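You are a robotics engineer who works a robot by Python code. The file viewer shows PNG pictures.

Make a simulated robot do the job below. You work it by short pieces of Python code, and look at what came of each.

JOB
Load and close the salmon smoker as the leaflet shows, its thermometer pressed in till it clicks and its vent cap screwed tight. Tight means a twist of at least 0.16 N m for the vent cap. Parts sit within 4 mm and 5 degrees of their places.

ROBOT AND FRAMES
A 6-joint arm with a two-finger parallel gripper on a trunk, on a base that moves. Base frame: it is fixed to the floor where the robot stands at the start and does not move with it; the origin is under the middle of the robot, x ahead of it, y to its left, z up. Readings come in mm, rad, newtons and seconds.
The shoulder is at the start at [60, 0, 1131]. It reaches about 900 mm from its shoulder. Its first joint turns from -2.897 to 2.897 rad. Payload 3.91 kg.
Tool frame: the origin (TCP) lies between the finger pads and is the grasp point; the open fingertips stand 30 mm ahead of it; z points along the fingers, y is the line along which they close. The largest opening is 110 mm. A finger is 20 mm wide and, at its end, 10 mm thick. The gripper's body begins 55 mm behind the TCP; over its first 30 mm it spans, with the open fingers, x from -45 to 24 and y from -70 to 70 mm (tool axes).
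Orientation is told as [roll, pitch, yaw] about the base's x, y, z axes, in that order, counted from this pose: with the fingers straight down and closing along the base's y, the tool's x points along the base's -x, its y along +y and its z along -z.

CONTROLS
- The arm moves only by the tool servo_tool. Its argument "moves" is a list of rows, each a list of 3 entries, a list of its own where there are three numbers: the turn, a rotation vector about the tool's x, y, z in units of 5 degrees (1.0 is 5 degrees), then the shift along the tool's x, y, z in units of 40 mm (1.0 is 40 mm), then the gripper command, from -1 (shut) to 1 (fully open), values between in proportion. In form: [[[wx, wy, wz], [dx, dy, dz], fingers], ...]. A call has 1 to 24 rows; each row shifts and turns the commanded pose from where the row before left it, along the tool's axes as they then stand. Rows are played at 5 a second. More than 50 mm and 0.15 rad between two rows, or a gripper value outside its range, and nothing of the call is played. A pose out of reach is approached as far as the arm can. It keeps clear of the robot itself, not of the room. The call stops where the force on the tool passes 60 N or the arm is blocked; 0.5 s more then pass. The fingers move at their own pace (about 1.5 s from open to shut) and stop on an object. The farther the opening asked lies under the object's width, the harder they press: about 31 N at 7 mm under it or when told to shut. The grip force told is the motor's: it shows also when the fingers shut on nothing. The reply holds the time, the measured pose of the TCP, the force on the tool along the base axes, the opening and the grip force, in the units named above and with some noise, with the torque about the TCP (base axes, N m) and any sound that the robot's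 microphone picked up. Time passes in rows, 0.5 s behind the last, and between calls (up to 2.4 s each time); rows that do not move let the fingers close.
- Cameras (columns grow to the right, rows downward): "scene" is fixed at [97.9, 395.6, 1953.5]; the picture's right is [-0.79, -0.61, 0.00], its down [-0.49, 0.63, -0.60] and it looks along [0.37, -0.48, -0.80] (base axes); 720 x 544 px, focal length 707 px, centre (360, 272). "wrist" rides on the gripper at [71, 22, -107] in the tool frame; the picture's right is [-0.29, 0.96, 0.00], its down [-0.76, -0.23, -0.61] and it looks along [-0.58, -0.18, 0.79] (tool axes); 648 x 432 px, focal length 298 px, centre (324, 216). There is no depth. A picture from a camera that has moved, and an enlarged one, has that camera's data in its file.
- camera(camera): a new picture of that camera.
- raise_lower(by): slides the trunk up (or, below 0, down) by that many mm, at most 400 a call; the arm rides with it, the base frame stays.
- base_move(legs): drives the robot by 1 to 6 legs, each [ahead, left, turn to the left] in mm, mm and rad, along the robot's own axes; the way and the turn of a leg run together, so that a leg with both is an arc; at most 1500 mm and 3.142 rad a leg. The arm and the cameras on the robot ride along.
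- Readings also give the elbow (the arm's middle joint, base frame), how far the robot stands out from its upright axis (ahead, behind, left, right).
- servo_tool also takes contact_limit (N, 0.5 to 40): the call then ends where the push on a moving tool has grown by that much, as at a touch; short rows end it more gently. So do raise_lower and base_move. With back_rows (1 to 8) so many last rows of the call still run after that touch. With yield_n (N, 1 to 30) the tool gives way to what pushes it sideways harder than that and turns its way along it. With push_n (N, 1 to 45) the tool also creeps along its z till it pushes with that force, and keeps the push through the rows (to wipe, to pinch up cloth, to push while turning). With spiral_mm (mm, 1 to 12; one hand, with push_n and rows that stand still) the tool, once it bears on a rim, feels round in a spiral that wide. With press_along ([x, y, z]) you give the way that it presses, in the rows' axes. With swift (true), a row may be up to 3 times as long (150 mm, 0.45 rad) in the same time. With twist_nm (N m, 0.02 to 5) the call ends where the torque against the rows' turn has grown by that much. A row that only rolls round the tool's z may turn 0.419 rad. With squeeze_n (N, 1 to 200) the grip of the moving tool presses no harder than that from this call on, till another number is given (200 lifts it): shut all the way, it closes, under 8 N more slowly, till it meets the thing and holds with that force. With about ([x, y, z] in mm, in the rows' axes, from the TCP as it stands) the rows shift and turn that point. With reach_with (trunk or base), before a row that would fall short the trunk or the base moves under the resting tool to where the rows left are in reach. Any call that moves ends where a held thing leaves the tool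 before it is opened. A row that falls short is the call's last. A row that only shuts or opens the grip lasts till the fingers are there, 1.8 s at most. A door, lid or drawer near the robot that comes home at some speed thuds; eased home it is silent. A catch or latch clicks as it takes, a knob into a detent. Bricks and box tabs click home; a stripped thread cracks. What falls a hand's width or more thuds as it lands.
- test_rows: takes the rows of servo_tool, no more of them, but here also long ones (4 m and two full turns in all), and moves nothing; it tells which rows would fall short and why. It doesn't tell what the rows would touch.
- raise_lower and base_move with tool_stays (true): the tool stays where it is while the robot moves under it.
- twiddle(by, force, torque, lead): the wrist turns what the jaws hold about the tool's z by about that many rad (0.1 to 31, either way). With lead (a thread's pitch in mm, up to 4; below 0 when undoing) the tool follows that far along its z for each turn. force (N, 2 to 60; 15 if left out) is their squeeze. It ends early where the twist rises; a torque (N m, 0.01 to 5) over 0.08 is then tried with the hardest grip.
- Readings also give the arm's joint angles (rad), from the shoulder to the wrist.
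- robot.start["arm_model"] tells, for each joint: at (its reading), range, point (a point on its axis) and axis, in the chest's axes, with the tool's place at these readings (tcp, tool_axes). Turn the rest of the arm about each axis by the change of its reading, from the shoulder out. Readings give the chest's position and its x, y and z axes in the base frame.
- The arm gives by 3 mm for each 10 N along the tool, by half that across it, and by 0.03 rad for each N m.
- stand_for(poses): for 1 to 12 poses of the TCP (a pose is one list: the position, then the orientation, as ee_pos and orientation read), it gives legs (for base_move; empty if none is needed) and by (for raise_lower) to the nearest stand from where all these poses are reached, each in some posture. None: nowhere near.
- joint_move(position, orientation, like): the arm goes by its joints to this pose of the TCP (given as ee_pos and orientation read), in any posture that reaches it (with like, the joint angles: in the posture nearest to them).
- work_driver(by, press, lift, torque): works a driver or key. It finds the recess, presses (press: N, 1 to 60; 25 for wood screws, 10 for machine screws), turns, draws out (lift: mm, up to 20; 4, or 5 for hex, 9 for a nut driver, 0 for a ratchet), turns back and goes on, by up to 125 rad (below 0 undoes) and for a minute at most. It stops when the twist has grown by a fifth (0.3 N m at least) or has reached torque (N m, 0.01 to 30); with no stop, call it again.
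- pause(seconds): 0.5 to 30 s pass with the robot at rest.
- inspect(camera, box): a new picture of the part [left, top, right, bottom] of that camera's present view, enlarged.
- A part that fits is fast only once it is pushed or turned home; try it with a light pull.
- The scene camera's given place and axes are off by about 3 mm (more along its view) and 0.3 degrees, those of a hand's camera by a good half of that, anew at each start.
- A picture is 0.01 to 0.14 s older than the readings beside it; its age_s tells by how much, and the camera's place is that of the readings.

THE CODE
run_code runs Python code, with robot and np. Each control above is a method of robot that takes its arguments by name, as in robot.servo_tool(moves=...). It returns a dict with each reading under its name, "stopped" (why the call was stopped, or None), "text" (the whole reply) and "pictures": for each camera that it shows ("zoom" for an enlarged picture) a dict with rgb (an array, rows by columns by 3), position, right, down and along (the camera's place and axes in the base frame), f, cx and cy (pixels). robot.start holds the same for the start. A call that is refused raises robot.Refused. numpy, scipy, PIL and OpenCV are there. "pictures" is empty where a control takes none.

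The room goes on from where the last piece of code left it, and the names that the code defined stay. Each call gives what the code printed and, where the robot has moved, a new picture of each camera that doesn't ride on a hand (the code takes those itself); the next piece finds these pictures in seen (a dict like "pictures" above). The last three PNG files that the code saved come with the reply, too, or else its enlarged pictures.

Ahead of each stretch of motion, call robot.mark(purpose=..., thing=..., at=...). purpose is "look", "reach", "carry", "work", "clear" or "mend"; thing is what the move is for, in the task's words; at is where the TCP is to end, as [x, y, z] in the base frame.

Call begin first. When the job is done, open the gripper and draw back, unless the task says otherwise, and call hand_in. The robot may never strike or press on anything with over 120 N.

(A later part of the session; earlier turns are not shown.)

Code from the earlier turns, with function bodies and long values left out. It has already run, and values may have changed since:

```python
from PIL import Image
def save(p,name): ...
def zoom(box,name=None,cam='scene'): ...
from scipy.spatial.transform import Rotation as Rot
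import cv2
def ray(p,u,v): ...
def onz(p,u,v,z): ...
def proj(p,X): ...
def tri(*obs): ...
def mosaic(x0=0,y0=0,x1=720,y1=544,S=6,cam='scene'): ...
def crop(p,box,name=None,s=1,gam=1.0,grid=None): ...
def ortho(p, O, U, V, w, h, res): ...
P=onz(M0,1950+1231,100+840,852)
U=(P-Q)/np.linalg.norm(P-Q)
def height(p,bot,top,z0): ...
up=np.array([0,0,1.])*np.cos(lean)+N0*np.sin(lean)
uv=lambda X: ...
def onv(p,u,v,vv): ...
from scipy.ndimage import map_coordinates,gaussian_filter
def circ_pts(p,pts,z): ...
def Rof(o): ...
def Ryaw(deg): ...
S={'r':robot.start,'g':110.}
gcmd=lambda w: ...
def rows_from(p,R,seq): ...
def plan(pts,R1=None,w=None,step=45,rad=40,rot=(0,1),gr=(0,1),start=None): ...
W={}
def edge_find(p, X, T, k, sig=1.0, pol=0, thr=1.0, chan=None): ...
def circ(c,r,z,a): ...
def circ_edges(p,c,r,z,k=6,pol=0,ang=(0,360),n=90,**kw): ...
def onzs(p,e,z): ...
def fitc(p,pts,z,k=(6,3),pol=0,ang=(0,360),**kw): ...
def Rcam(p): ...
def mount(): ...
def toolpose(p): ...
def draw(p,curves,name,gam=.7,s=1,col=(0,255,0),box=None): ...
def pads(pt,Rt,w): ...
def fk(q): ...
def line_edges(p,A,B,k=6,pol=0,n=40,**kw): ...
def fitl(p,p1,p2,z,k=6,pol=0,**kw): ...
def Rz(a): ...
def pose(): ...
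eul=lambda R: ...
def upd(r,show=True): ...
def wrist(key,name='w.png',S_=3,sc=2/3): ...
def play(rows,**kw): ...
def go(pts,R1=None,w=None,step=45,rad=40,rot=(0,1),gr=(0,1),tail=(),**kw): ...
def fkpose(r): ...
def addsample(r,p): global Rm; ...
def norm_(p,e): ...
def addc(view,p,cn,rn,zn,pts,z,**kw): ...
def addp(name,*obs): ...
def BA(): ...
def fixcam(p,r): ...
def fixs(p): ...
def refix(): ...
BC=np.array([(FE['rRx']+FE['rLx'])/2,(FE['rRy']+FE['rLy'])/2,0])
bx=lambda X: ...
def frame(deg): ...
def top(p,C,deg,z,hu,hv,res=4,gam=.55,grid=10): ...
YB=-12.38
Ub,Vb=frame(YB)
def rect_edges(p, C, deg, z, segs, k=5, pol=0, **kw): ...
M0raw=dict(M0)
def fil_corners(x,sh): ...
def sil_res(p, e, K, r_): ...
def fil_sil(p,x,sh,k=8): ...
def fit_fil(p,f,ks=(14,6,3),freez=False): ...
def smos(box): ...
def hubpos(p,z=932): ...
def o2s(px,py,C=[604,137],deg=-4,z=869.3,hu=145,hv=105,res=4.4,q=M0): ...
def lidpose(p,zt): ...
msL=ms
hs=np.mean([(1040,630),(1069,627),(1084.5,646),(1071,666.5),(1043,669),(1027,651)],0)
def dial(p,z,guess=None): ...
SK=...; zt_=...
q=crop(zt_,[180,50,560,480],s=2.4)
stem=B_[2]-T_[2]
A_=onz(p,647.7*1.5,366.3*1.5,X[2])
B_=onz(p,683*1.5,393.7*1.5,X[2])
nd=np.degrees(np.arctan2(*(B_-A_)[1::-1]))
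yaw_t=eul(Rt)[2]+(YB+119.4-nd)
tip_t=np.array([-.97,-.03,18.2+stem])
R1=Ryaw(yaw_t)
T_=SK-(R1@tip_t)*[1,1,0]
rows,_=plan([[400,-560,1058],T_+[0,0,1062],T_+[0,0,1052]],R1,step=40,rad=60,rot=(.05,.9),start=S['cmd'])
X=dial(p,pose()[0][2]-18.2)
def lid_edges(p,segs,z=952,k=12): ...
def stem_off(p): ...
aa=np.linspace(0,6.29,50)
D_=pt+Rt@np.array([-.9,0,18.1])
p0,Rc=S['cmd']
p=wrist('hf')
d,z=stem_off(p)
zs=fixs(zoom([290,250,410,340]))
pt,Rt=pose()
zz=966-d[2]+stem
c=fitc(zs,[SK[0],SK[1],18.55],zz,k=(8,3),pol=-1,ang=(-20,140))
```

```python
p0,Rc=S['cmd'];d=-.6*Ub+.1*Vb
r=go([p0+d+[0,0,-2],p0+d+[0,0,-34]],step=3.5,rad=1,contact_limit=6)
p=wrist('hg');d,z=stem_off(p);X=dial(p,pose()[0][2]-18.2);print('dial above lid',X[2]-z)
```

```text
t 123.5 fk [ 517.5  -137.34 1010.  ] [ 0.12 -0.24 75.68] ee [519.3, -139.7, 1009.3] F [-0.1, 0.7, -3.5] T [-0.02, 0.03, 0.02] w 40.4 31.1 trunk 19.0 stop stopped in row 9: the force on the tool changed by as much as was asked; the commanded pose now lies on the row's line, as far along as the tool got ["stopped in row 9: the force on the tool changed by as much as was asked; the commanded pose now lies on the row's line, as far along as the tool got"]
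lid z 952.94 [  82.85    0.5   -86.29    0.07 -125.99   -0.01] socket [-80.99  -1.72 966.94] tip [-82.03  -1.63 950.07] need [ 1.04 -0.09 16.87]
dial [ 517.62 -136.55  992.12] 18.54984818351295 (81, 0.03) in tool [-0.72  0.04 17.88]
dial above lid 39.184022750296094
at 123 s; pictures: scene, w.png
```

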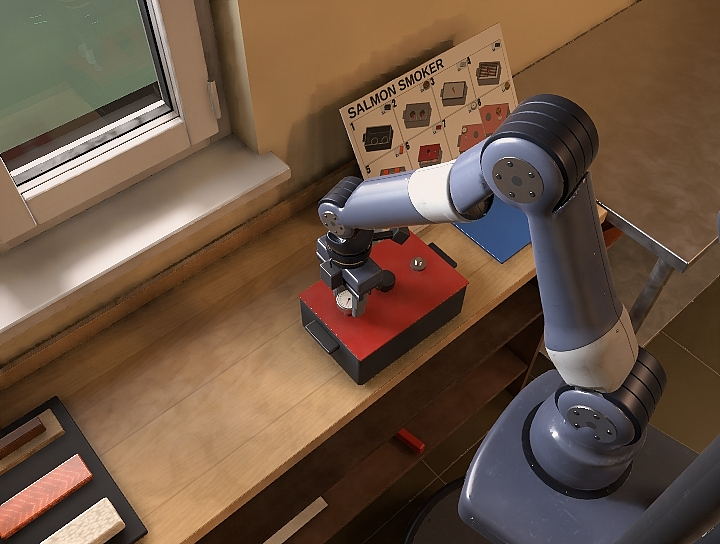

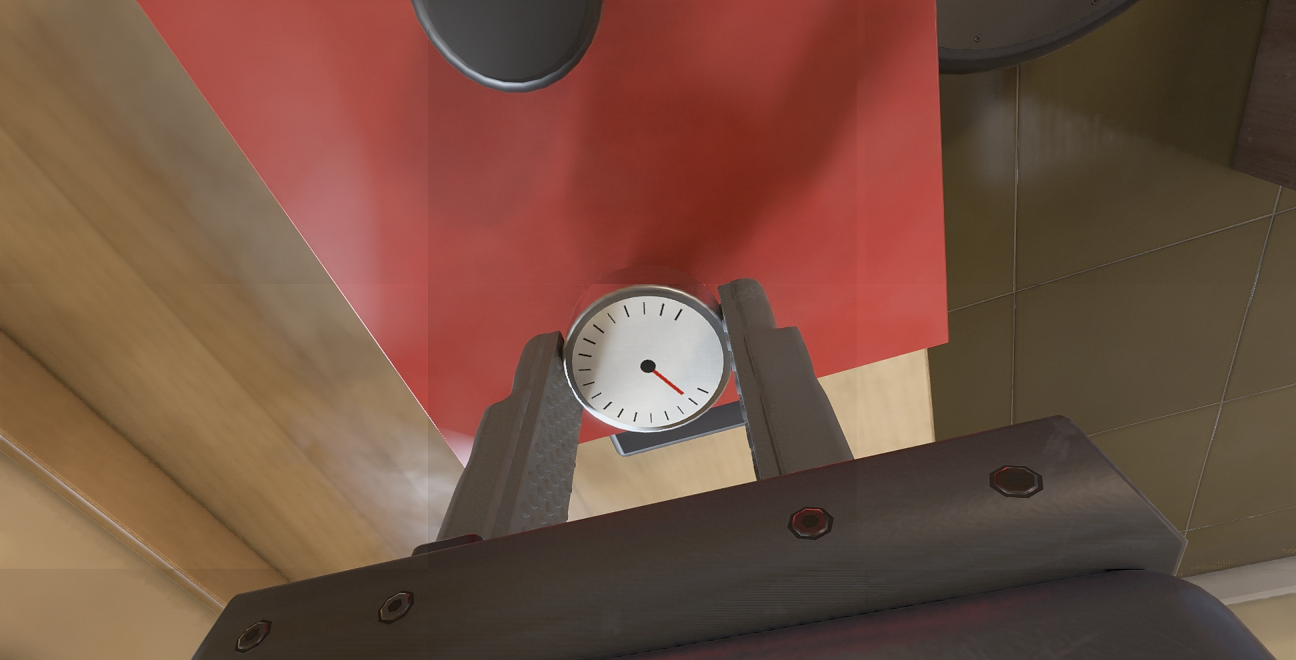

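```python
robot.mark(purpose='work',thing='thermometer',at=[517.5,-137.8,996.5])
p0,Rc=S['cmd'];d=.3*Ub
r=go([p0+d+[0,0,-21]],step=2.5,contact_limit=24);print(r['text'])
p=wrist('hh');d,z=stem_off(p);X=dial(p,pose()[0][2]-18.2);print('dial above lid',X[2]-z)
```

```text
t 126.0 fk [ 518.54 -138.21 1002.38] [-0.26 -0.35 75.56] ee [518.7, -138.7, 1002.4] F [2.3, -0.4, -2.1] T [0.03, 0.09, 0.04] w 40.4 30.9 trunk 19.0 stop stopped in row 10: the force on the tool changed by as much as was asked; the commanded pose now lies on the row's line, as far along as the tool got ['heard: snap', "stopped in row 10: the force on the tool changed by as much as was asked; the commanded pose now lies on the row's line, as far along as the tool got"]
time: 126.0
ee_pos: [518.7, -138.7, 1002.4]
orientation: [-0.006, -0.007, 1.32]
force: [2.3, -0.4, -2.1]
torque: [0.03, 0.09, 0.04]
grip_width: 40.4
grip_force: 30.9
joint angles: [-0.038, 0.6, 0.0, 1.674, 0.007, 0.86, -1.279]
elbow: [279.3, -151.5, 1449.6]
joints allow a turn about the tool's z of: [4.189, -1.745]
trunk travel left (down, up): [-571.0, 19.0]
robot x, y, heading: [40.9, -159.9, 0.006]
stands out: [539.0, 296.0, 296.0, 296.0]
chest position: [40.4, -159.5, 1130.7]
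chest axes: [[1.0, 0.0063, -0.0008], [-0.0063, 1.0, -0.0005], [0.0008, 0.0005, 1.0]]
heard: snap
stopped in row 10: the force on the tool changed by as much as was asked; the commanded pose now lies on the row's line, as far along as the tool got
lid z 952.31 [  84.24    0.13  -84.96   -0.27 -125.96   -0.71] socket [-80.96  -0.36 966.31] tip [-81.49  -0.02 942.45] need [ 0.53 -0.34 23.87]
dial [ 518.87 -137.38  984.63] 18.548624718406543 (79, 0.03) in tool [-0.78 -0.04 17.75]
dial above lid 32.312446986650684
at 126 s; pictures: scene, w.png
```

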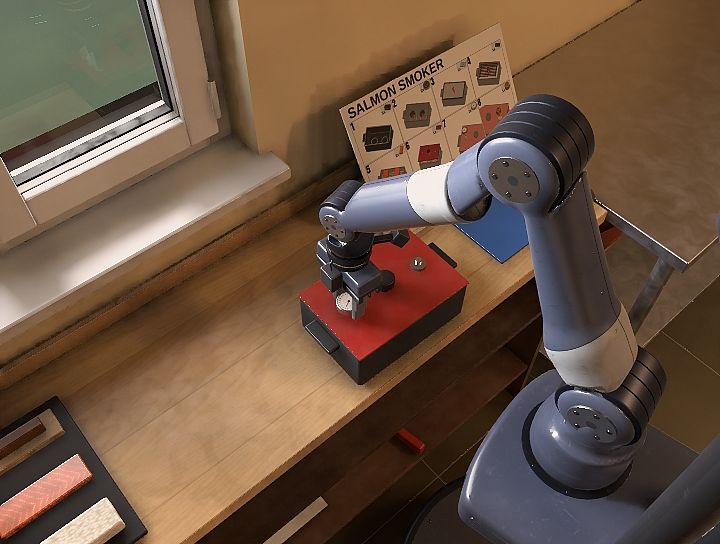

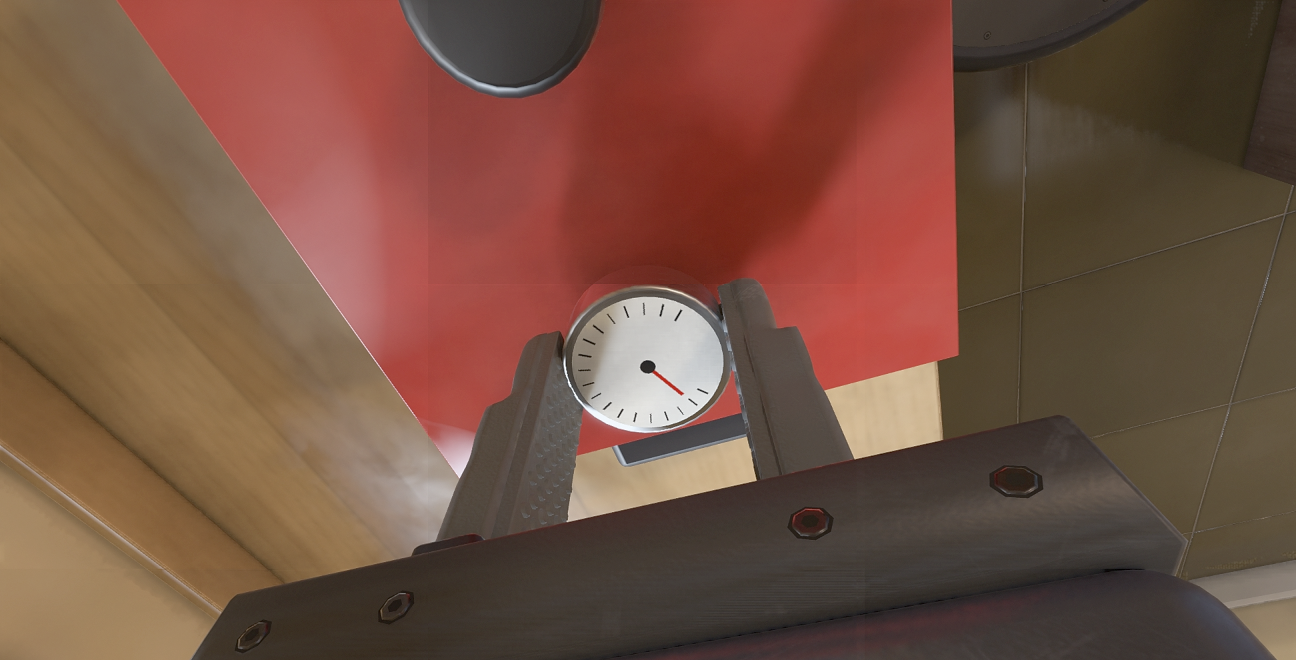

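```python
L9=ortho(M0raw,P-U*360+up*93,U,-up,100,85,13);Image.fromarray((255*(L9/255.)**.6).astype(np.uint8)).save('a.png')
zs=fixs(zoom([290,260,410,350]));crop(zs,[0,0,720,544],'b.png',gam=.6,s=1.5)
q=crop(W['ha'],[960,530,1150,710],'c.png',gam=.7,s=5);capq=q
```

```text
at 126 s; pictures: a.png, b.png, c.png
```

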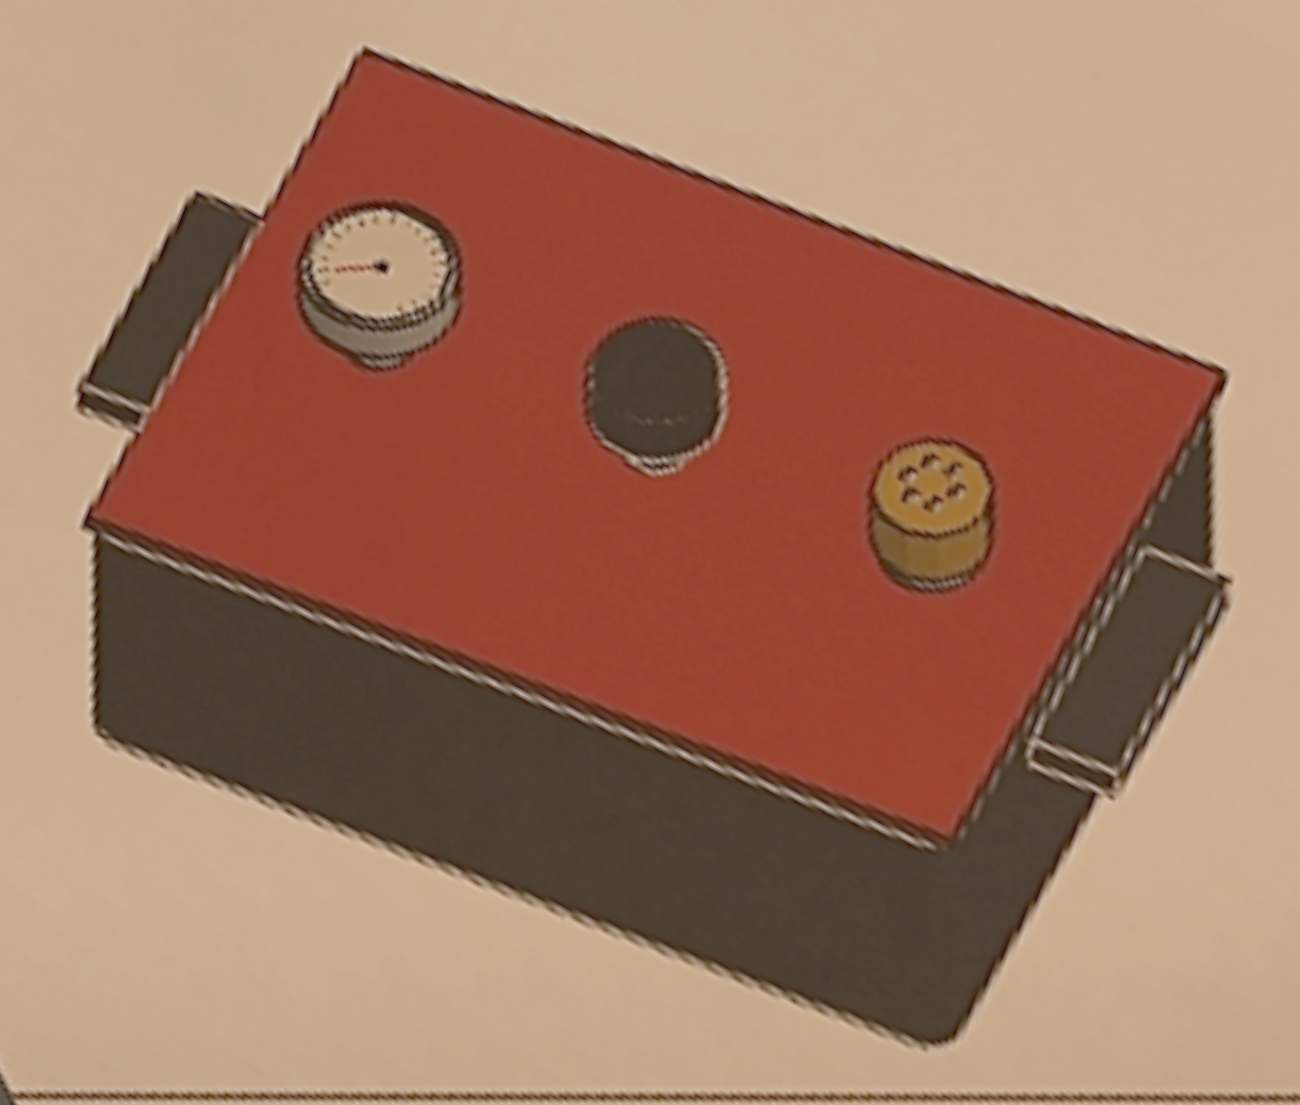

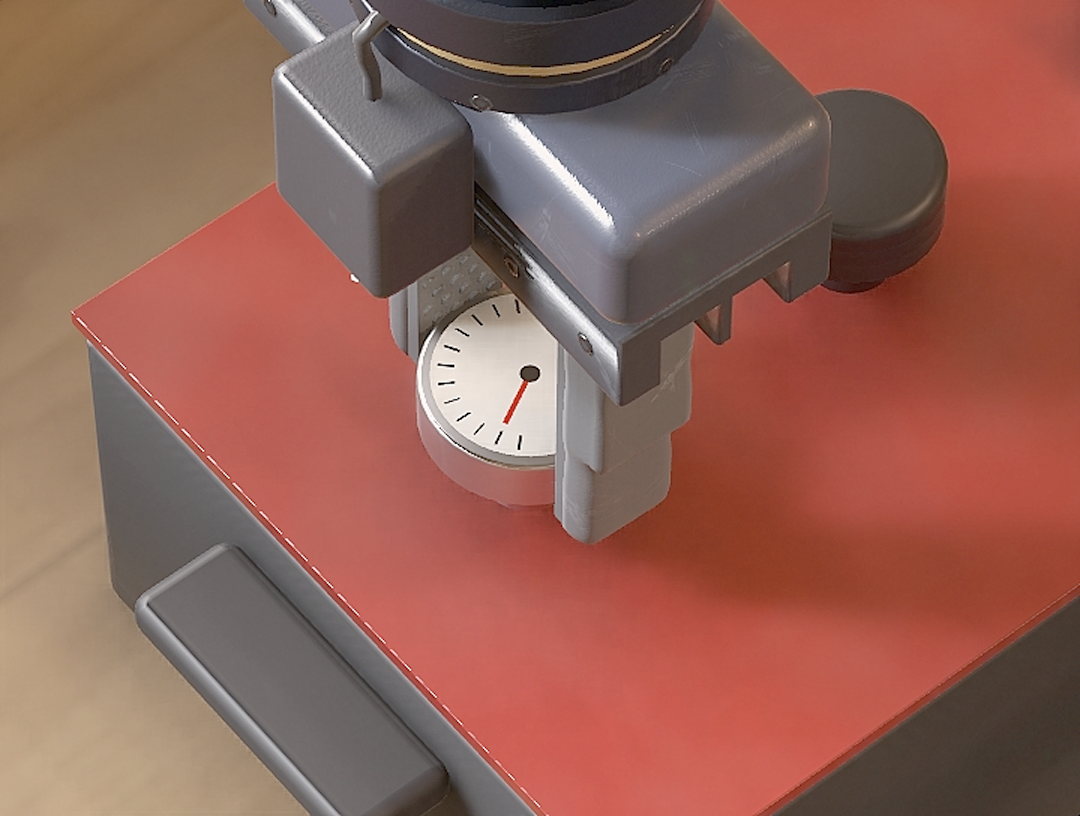

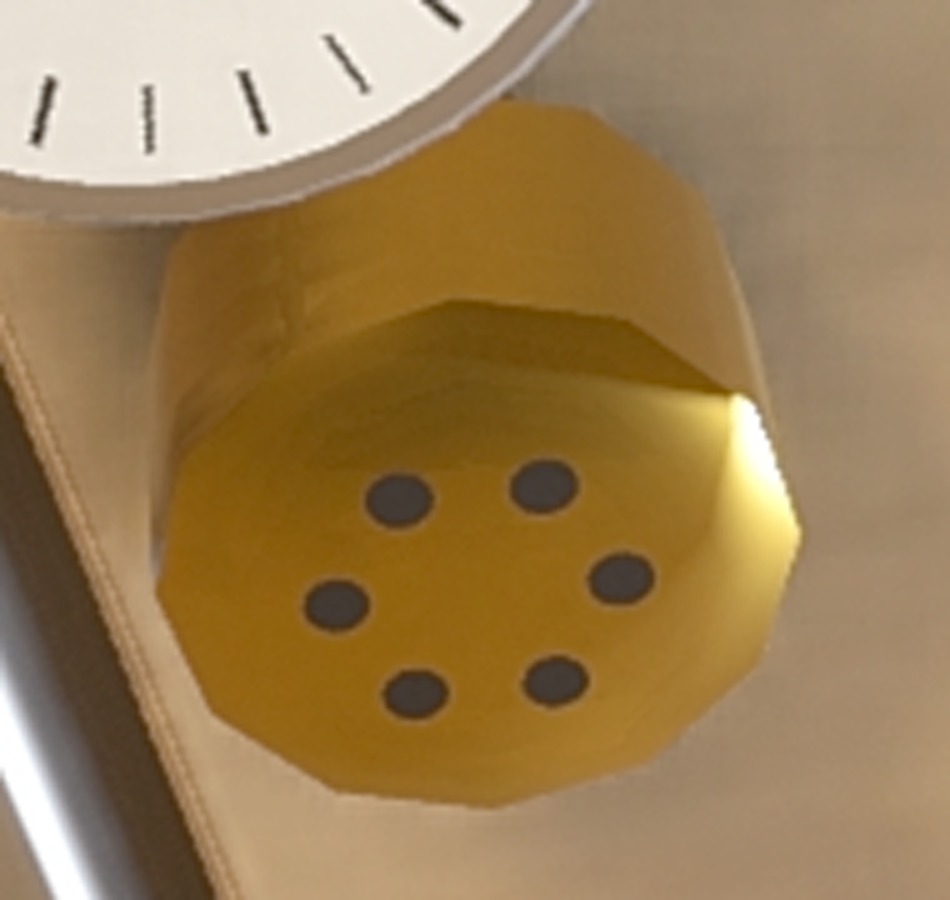

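```python
Hh=np.array([onz(capq,*q_,880.46) for q_ in [(399,500),(544.5,486),(621.5,579),(555.5,681),(415.5,694),(336.5,605)]]);CP=Hh.mean(0);ang=np.degrees(np.arctan2(*(Hh-CP)[:,1::-1].T));print(CP,ang,np.linalg.norm(Hh-CP,axis=1))
Vv=np.array([onz(capq,*q_,880.3) for q_ in [(803,535),(156,594),(497,808),(457,299)]]);print(np.degrees(np.arctan2(*(Vv-CP)[:,1::-1].T)),np.linalg.norm((Vv-CP)[:,:2],axis=1))
a0=np.degrees(np.angle(np.exp(1j*np.radians(ang)*6).mean()))/6;yc=a0+15+30*round((76-a0-15)/30);print(a0,yc)
play([[[0,0,0],[0,0,.6/40],gcmd(30)]])
robot.mark(purpose='clear',thing='thermometer',at=[518,-138,1040])
play([[[0,0,0],[0,0,0],gcmd(56)]])
p=wrist('hi',None);d,z=stem_off(p);X=dial(p,984.3);print('dial above lid',X[2]-z)
p0=S['cmd'][0];T_=np.array([CP[0]+.5,CP[1],0])
robot.mark(purpose='reach',thing='vent cap',at=[CP[0],CP[1],896])
rows,w_=plan([[p0[0],p0[1],1045],[470,-370,1040],T_+[0,0,990],T_+[0,0,934]],Ryaw(yc),47,step=42,rad=30,rot=(.2,.8),gr=(.2,.6),start=S['cmd']);t_=robot.test_rows(moves=rows[:24])['text'];print(len(rows),t_)
if 'every row' in t_:
    play(rows);p=wrist('ka',sc=1)
    ms=smos([296,215,476,390]);Image.fromarray(top(ms,BC,YB,952,140,95,res=4.5,gam=.55)).save('a.png');msL=ms
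```

```text
[ 404.05 -723.28  880.46] [-172.56  127.09   67.07    7.31  -52.82 -112.82] [6.99 7.01 7.01 6.98 6.99 7.01]
[  72.69 -118.56  -22.13  157.35] [15.99 15.86 14.12 17.26]
7.20982048654334 82.20982048654334
t 126.5 fk [ 518.35 -138.01 1002.77] [-0.06 -0.05 75.69] ee [518.3, -138.7, 1002.4] F [0.8, 0.2, 4.5] T [0.0, -0.01, 0.02] w 40.4 31.1 trunk 19.0 stop None []
t 127.5 fk [ 517.74 -137.65 1001.89] [ 0.14  0.09 75.76] ee [518.2, -138.9, 1001.9] F [0.6, 0.3, -0.3] T [0.02, 0.01, 0.0] w 56.2 0.1 trunk 19.0 stop None ['mean force: [0.24, 0.33, -0.34]']
lid z 952.33 [  83.07    0.46  -86.13   -0.01 -125.86   -0.37] socket [-80.86  -1.53 966.33] tip [-81.43  -1.36 941.95] need [ 0.57 -0.17 24.37]
dial [ 518.11 -136.63  984.43] 18.54893067099837 (77, 0.04) in tool [-1.11 -0.15 17.45]
dial above lid 32.106897116979326
18 every row is in reach
t 132.1 fk [ 403.12 -723.72  935.68] [ 0.49  0.31 82.25] ee [404.9, -724.5, 936.4] F [-0.3, 0.5, -0.6] T [0.01, 0.02, 0.02] w 47.8 0.1 trunk 19.0 stop None []
at 132 s; pictures: scene, w.png, a.png
```

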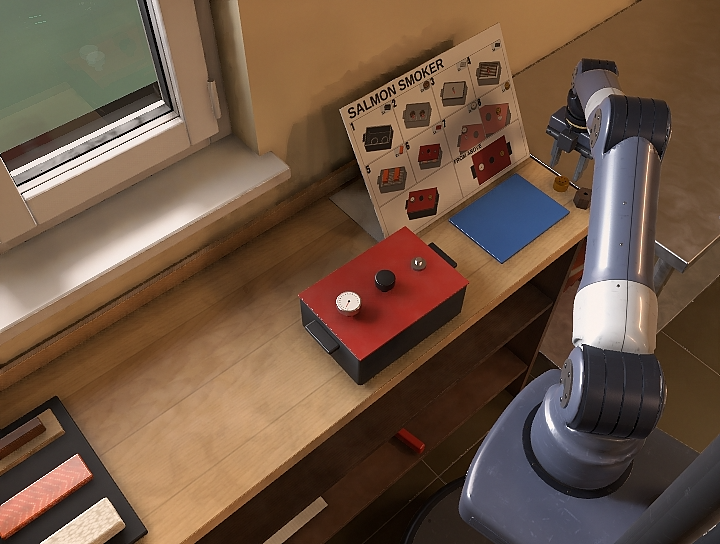

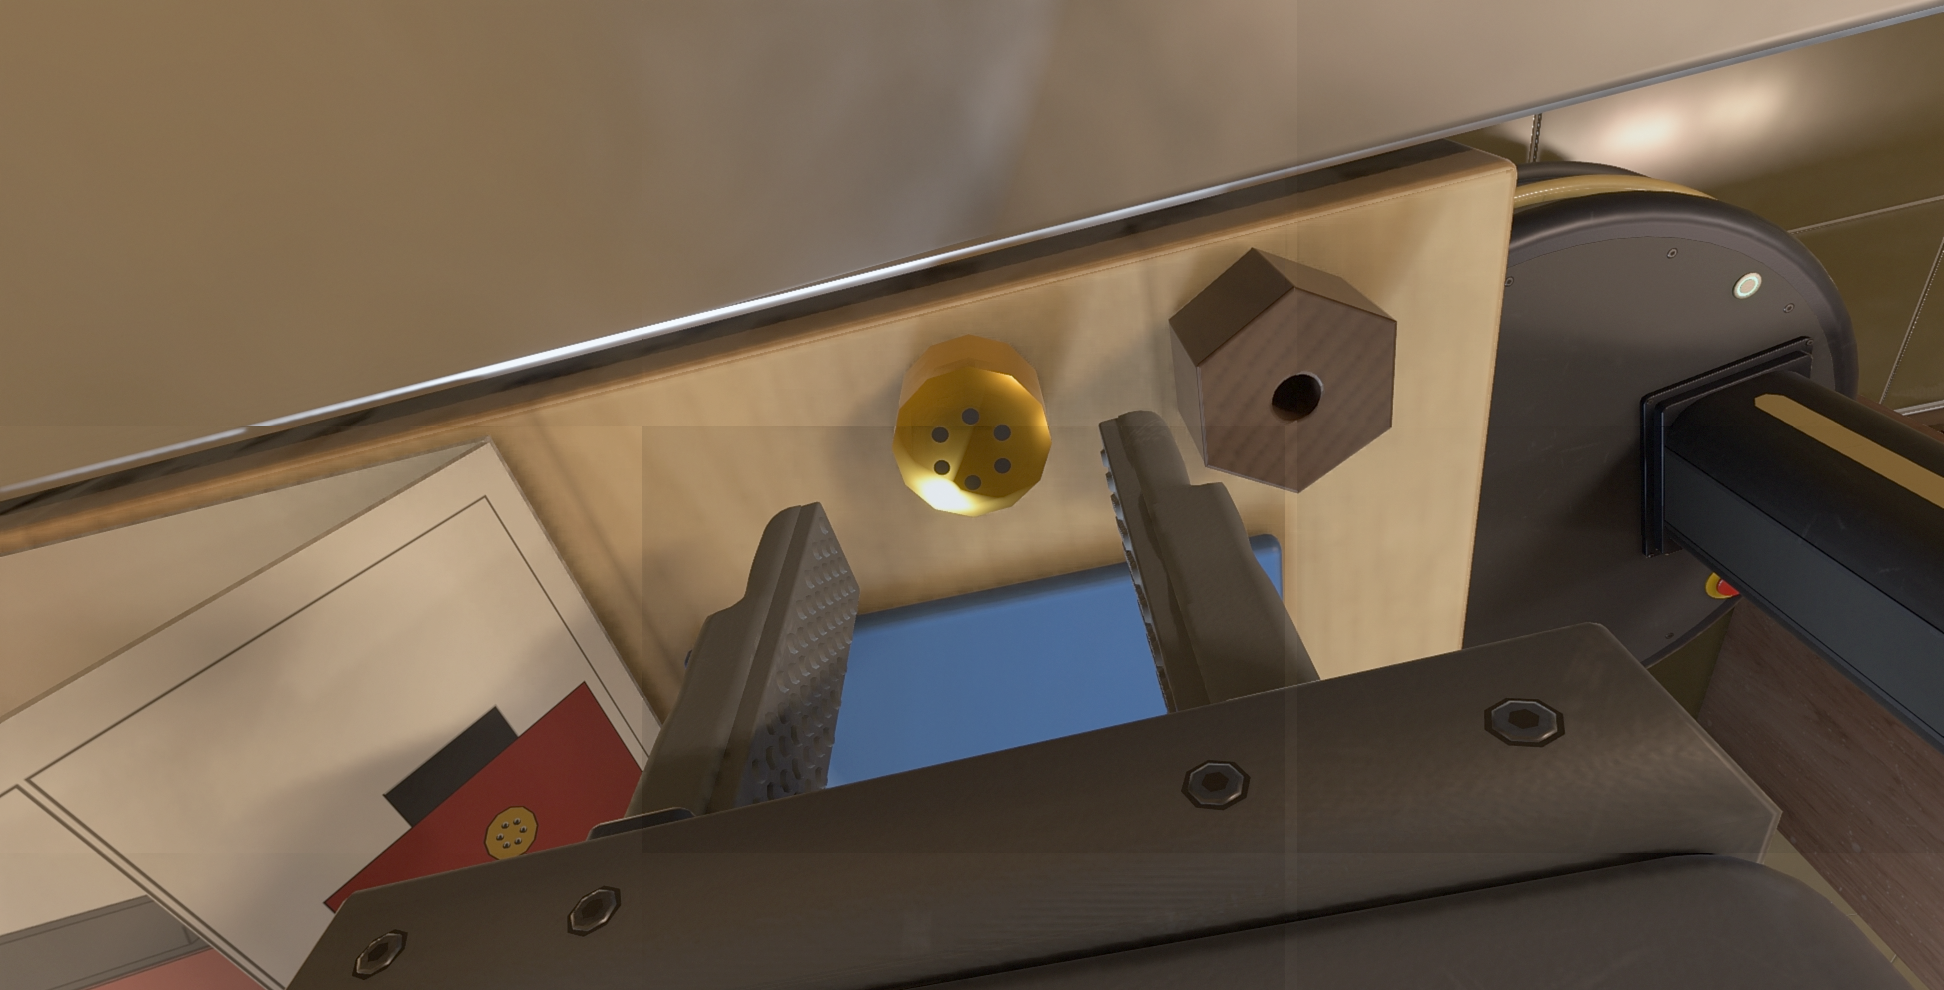

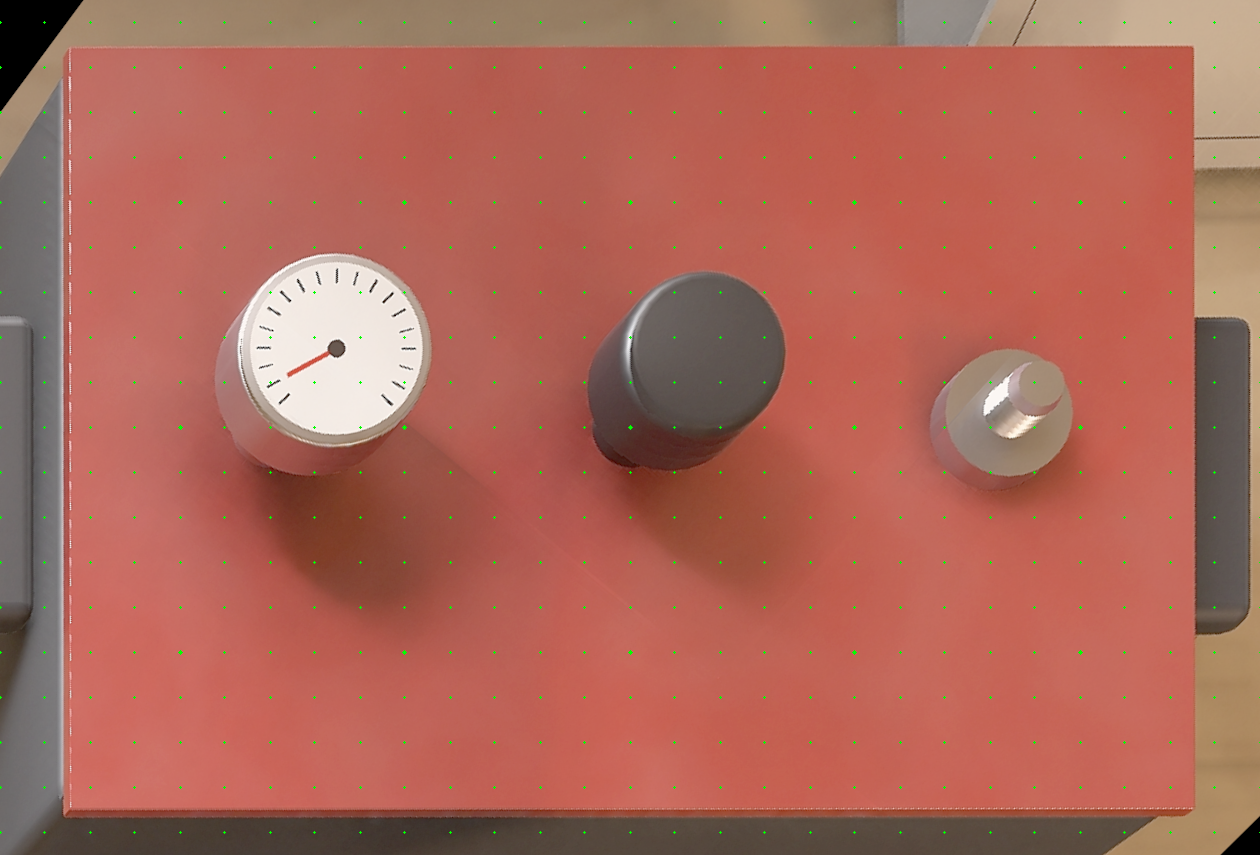

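```python
from scipy import ndimage as ndi
def cappos(p,guess):
    g=np.array(guess,float);c=proj(p,g);x0,y0=int(c[0]-75),int(c[1]-75);im=p['rgb'][y0:y0+150,x0:x0+150].astype(float)
    m=((im[...,0]-im[...,2])/(im.sum(-1)+10)<.14)&(im.max(-1)<110);lab,n=ndi.label(ndi.binary_opening(m,iterations=2));pts=[]
    ar=(p['f']*1.6/np.linalg.norm(g-p['position']))**2*np.pi
    for i in range(1,n+1):
        yy,xx=np.nonzero(lab==i)
        if .5*ar<len(xx)<1.7*ar and np.hypot(xx.mean()-75,yy.mean()-75)<62: pts.append((xx.mean()+.5+x0,yy.mean()+.5+y0))
    if len(pts)!=6: print('holes found',len(pts));return g,0
    z=g[2];Hh=onzs(p,pts,z);rr=np.linalg.norm(Hh-Hh.mean(0),axis=1).mean();z2=p['position'][2]-(p['position'][2]-z)*7/rr
    C=Hh.mean(0);C2=onzs(p,pts,z2).mean(0);ang=np.arctan2(*(Hh-C)[:,1::-1].T);a0=np.degrees(np.angle(np.exp(6j*ang).mean()))/6
    pt,Rt=p['ee'];print('cap',C,'by size',C2,'angle',round(a0,1),'in tool',Rt.T@(C-pt),Rt.T@(C2-pt),'rel angle',round((a0-eul(Rt)[2])%60,1));return C2,a0
print(S['r']['orientation'])
C,a0=cappos(p,[404,-723.3,880.5])
print(height(p,(968,334),(969,365),C[2]-20))
print(tri((p,971.3,449.7),(W['ha'],*hs)))
```

```text
[0.007, 0.006, 1.438]
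holes found 3
(array([ 396.3 , -738.67,  860.5 ]), array([ 396.2 , -738.63,  878.79]))
(array([ 402.97, -723.43,  881.  ]), [0.66, 0.66])
at 132 s; pictures: none, as the robot has not moved
```

```python
def cappos(p,guess,span=3):
    g=np.array(guess,float);im=p['rgb'].astype(np.float32);ch=cv2.GaussianBlur(np.clip((im[...,0]+im[...,1]-2*im[...,2])/(im.sum(-1)+10),0,.5)+np.clip(im.max(-1)-110,0,100)/200,(0,0),1.5)
    dd=np.array([(x,y) for x in np.linspace(-1.6,1.6,9) for y in np.linspace(-1.6,1.6,9) if x*x+y*y<=2.57])
    def cost(x):
        a=np.radians(x[3]+60*np.arange(6));Hh=circ(x[:2],7,x[2],a);X=(Hh[:,None]+np.c_[dd,0*dd[:,0]][None]).reshape(-1,3);q=proj(p,X)-.5
        return map_coordinates(ch,[q[:,1],q[:,0]],order=1).mean()
    best=min(([g[0]+dx,g[1]+dy,g[2],a] for dx in np.arange(-span,span+.1,1) for dy in np.arange(-span,span+.1,1) for a in range(0,60,6)),key=cost)
    from scipy.optimize import minimize
    pts=[]
    for H_ in circ(best[:2],7,best[2],np.radians(best[3]+60*np.arange(6))):
        try: c=fitc(p,[*H_[:2],1.6],g[2],k=(4,2),n=30)[0];pts.append(proj(p,np.r_[c[:2],g[2]]))
        except Exception as ex: print('fail',ex)
    z=g[2];Hh=onzs(p,pts,z);rs=np.linalg.norm(Hh-Hh.mean(0),axis=1);z2=p['position'][2]-(p['position'][2]-z)*7/rs.mean()
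    C=Hh.mean(0);C2=onzs(p,pts,z2).mean(0);ang=np.arctan2(*(Hh-C)[:,1::-1].T);a0=np.degrees(np.angle(np.exp(6j*ang).mean()))/6
    print('cap',C,'by size',C2,'sd',round(rs.std(),2),'angle',round(a0%60,1),end=' ')
    if 'ee' in p:
        pt,Rt=p['ee'];print('in tool',Rt.T@(C-pt),Rt.T@(C2-pt),'rel angle',round((a0-eul(Rt)[2])%60,1))
    return C,a0
C,a0=cappos(p,[403,-723.4,880.5])
p0,Rc=S['cmd'];d=np.r_[C[:2],896.5]-pose()[0];d[:2]*=.7
go([p0+d],Rot.from_rotvec([-.35,-.3,0],degrees=True).as_matrix()@Rc,step=12)
p=wrist('kb');C,a0=cappos(p,C);print(S['r']['orientation'])
```

```text
cap [ 402.59 -723.49  880.5 ] by size [ 402.49 -723.7   881.02] sd 0.12 angle 7.1 in tool [-0.46  0.09 55.18] [-0.23  0.16 54.66] rel angle 44.8
t 133.4 fk [ 403.69 -724.23  895.89] [ 0.24  0.55 82.26] ee [405.6, -724.7, 896.2] F [-0.2, -0.8, -0.2] T [-0.01, -0.03, 0.02] w 47.8 0.1 trunk 19.0 stop None []
cap [ 402.38 -723.92  880.5 ] by size [ 402.67 -723.25  879.27] sd 0.01 angle 7.3 in tool [-0.29  1.27 15.39] [-1.    1.07 16.61] rel angle 45.0
[0.005, 0.01, 1.438]
at 133 s; pictures: scene, w.png
```

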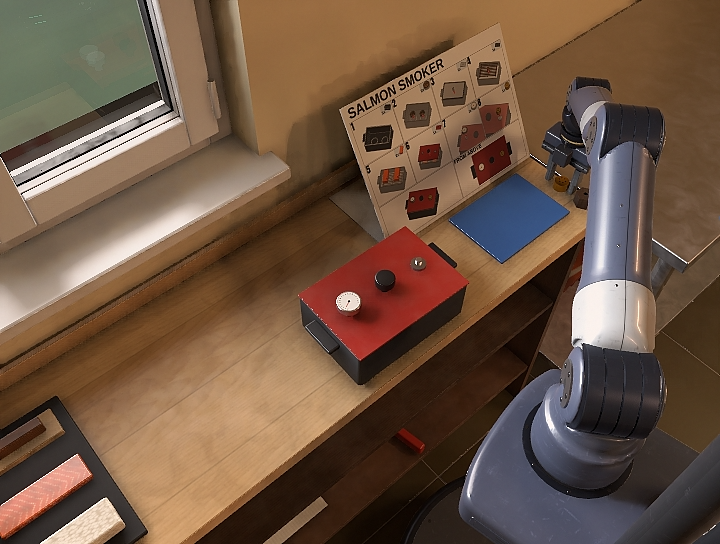

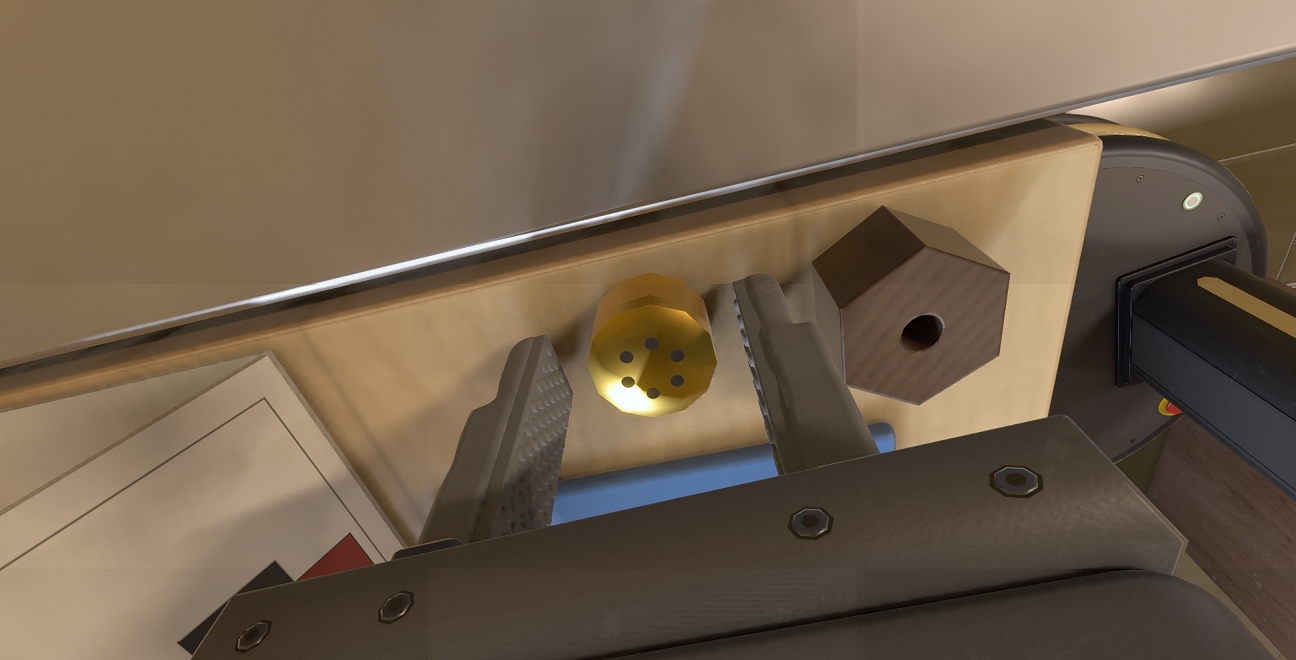

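```python
r=play([[[0,0,0],[-.5/40,.6/40,0],gcmd(41)],[[0,0,0],[0,0,0],gcmd(20)]])
p=wrist('kc',None);C,a0=cappos(p,[*pose()[0][:2],880.0]);Rk=pose()[1];cap_t=Rk.T@(C-pose()[0]);ax_t=Rk.T@np.array([0,0,-1.]);print(ax_t)
if 28<r['grip_width']<33:
    ST=BC+80*Ub-.8*Vb;robot.mark(purpose='carry',thing='vent cap',at=[ST[0],ST[1],1000])
    p0=S['cmd'][0]
    rows,w_=plan([[p0[0]+3,p0[1]+5,975],[465,-420,1035],ST+[0,0,1035],ST+[0,0,1020]],Ryaw(140),step=38,rad=40,rot=(.2,.92),start=S['cmd']);t_=robot.test_rows(moves=rows[:24])['text'];print(len(rows),t_)
    if 'every row' in t_:
        play(rows);p=wrist('kd',sc=1);pt,Rt=pose();C,a0=cappos(p,pt+Rt@cap_t);print(S['r']['orientation'],S['r']['joint angles'],Rt@ax_t)
        zs=fixs(zoom([360,205,480,295]));crop(zs,[0,0,720,544],'a.png',gam=.6,s=1.4)
```

```text
t 134.5 fk [ 404.41 -722.77  897.05] [ 0.26  0.5  82.26] ee [404.5, -723.0, 896.4] F [0.0, -0.6, 0.5] T [-0.01, -0.02, 0.01] w 30.6 30.8 trunk 19.0 stop None []
cap [ 404.38 -722.75  880.  ] by size [ 404.39 -722.74  879.99] sd 0.01 angle 7.1 in tool [-0.17 -0.04 17.05] [-0.18 -0.05 17.06] rel angle 44.9
[-0.01 -0.    1.  ]
16 every row is in reach
t 138.8 fk [ 484.13 -295.74 1019.07] [  0.41  -0.06 140.01] ee [485.9, -295.9, 1018.9] F [0.0, -0.1, -0.1] T [-0.03, 0.01, -0.03] w 30.6 30.9 trunk 19.0 stop None []
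cap [ 483.94 -295.67 1002.02] by size [ 484.08 -295.89 1002.45] sd 0.02 angle 4.8 in tool [-0.17 -0.05 17.05] [ 0.07  0.02 16.62] rel angle 44.8
[0.006, 0.001, 2.446] [0.344, 0.55, 0.0, 1.693, -0.007, 0.901, -2.777] [-0.01  0.   -1.  ]
at 139 s; pictures: scene, w.png, a.png
```

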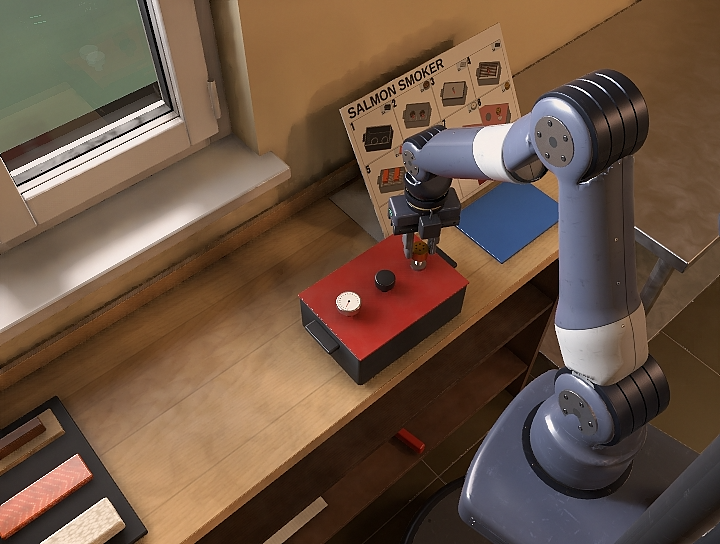

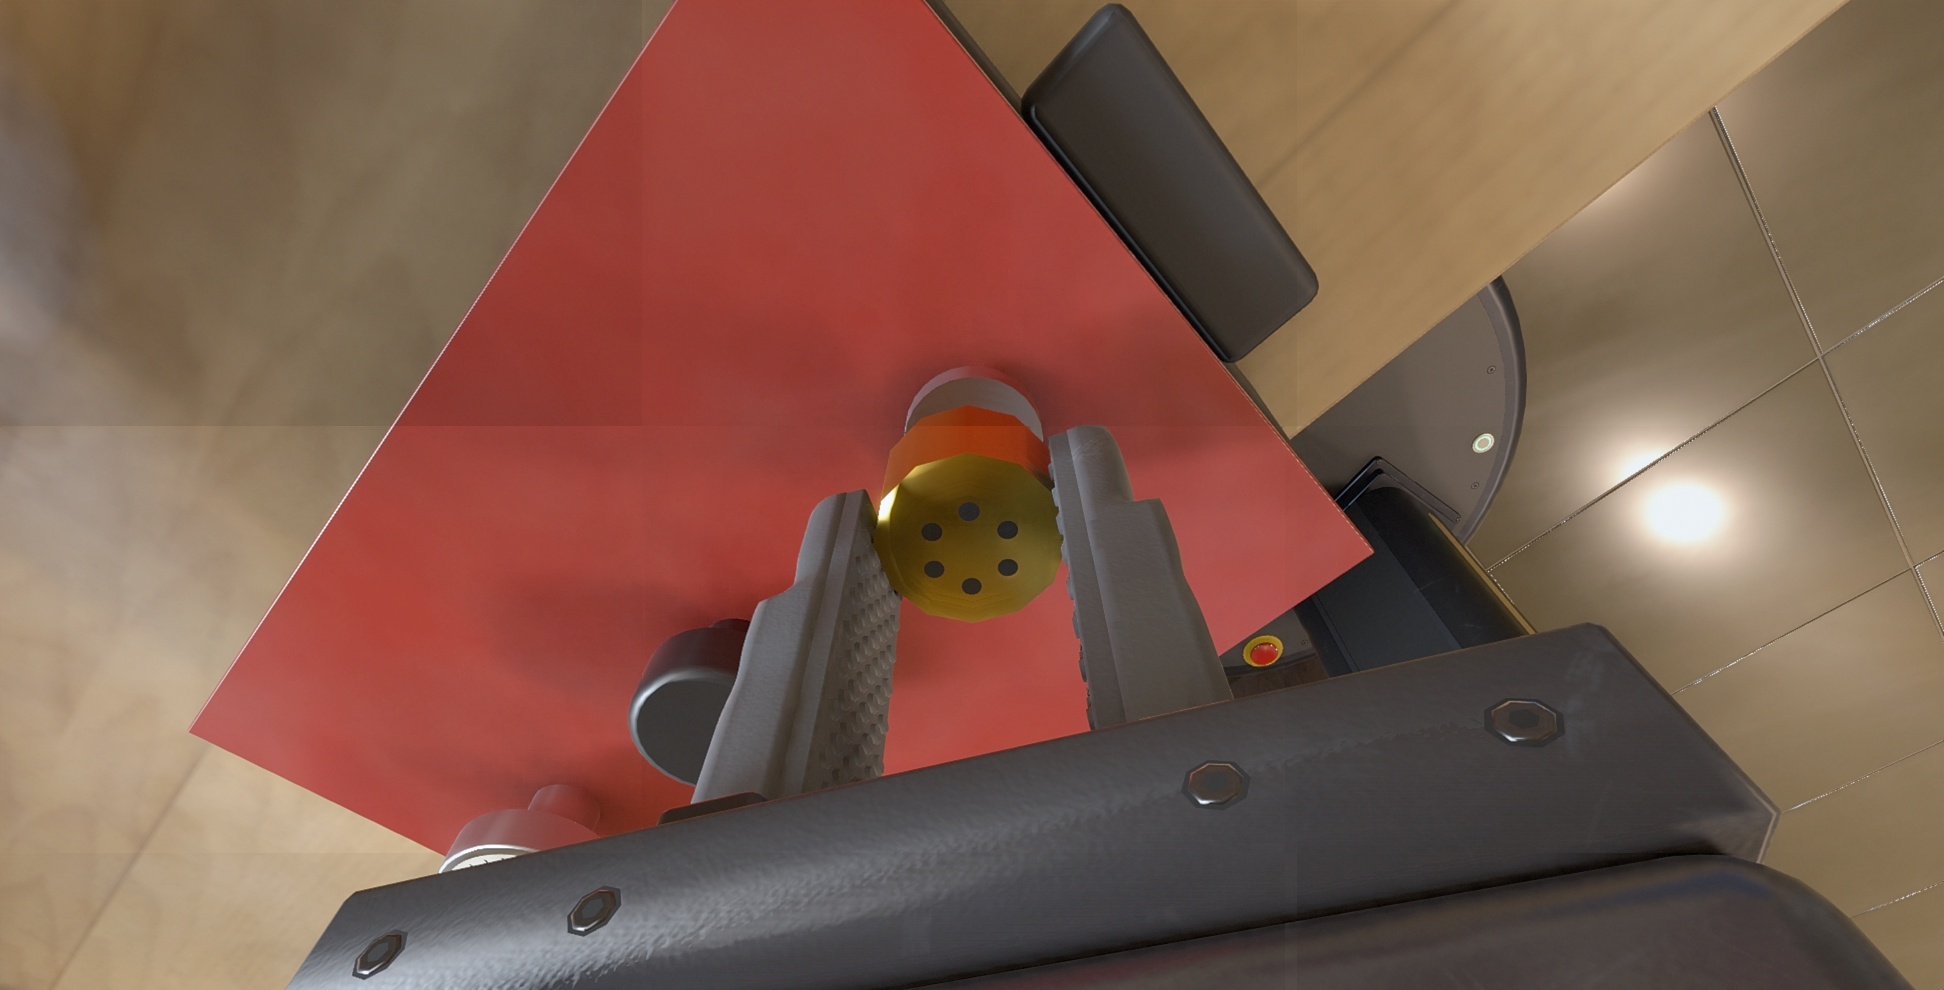

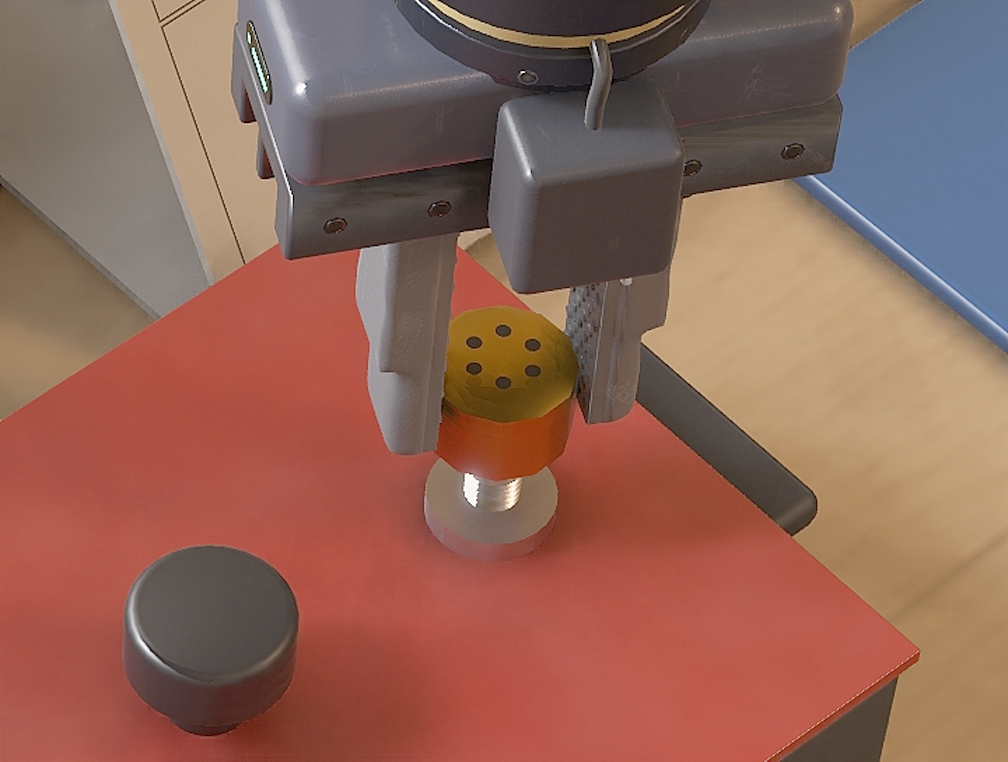

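```python
STs=fitc(msL,[*(BC+80.3*Ub)[:2],14],958,k=(4,2),ang=(-130,30))[0];print('stud in scene',STs,bx(np.r_[STs[:2],958]))
print(height(msL,proj(msL,np.r_[STs[:2],958]),o2s(1040,385,BC[:2],YB,952,140,95,4.5,msL),958))
def cap_off(p,scene=True):
    z,o=lid_edges(p,[('v',84.6,40,110),('v',-84.6,90,120),('u',124.8,-80,-42)])
    pt,Rt=p['ee'];topc=pt+Rt@cap_t;bot=bx(topc+Rt@[0,0,20]);sk=np.array([o[2][0]-45.0,(o[0][0]+o[1][0])/2,z+18])
    print('lid z',round(z,2),np.array(o).ravel(),'stud',sk,'cap bottom',bot,'need',sk-bot,'cap top above lid',round(topc[2]-z,2))
    if scene:
        zs=fixs(zoom([360,205,480,295]));C,_=cappos(zs,np.r_[STs[:2],952+topc[2]-z]);print('\n scene need',bx(np.r_[STs[:2],0])-bx(C+Rt@[0,0,20]));crop(zs,[0,0,720,544],'a.png',gam=.6,s=1.4)
    return sk-bot,z
d,z=cap_off(p)
c=fitc(p,[(908,425),(930,392),(975,377),(1020,395),(1042,430)],z+6,k=(3,2),ang=(-80,35));print(c[::2],bx(np.r_[c[0][:2],z+6]))
```

```text
stud in scene [ 484.55 -295.49   14.02] [ 80.74   0.15 958.  ]
(array([ 484.56, -295.52,  958.  ]), array([ 484.56, -295.52,  969.33]))
lid z 953.59 [ 82.96  -0.18 -86.26  -0.64 126.13   0.33] stud [ 81.13  -1.65 971.59] cap bottom [ 81.17  -0.5  982.02] need [ -0.04  -1.15 -10.44] cap top above lid 48.44
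cap [ 486.63 -296.89 1000.44] by size [ 487.18 -297.87  999.09] sd 0.02 angle 5.2 
 scene need [  -1.03   -2.24 -980.44]
(array([ 482.21, -295.12,   14.4 ]), (79, 0.07)) [ 80.87  -2.22 959.59]
at 139 s; pictures: a.png
```

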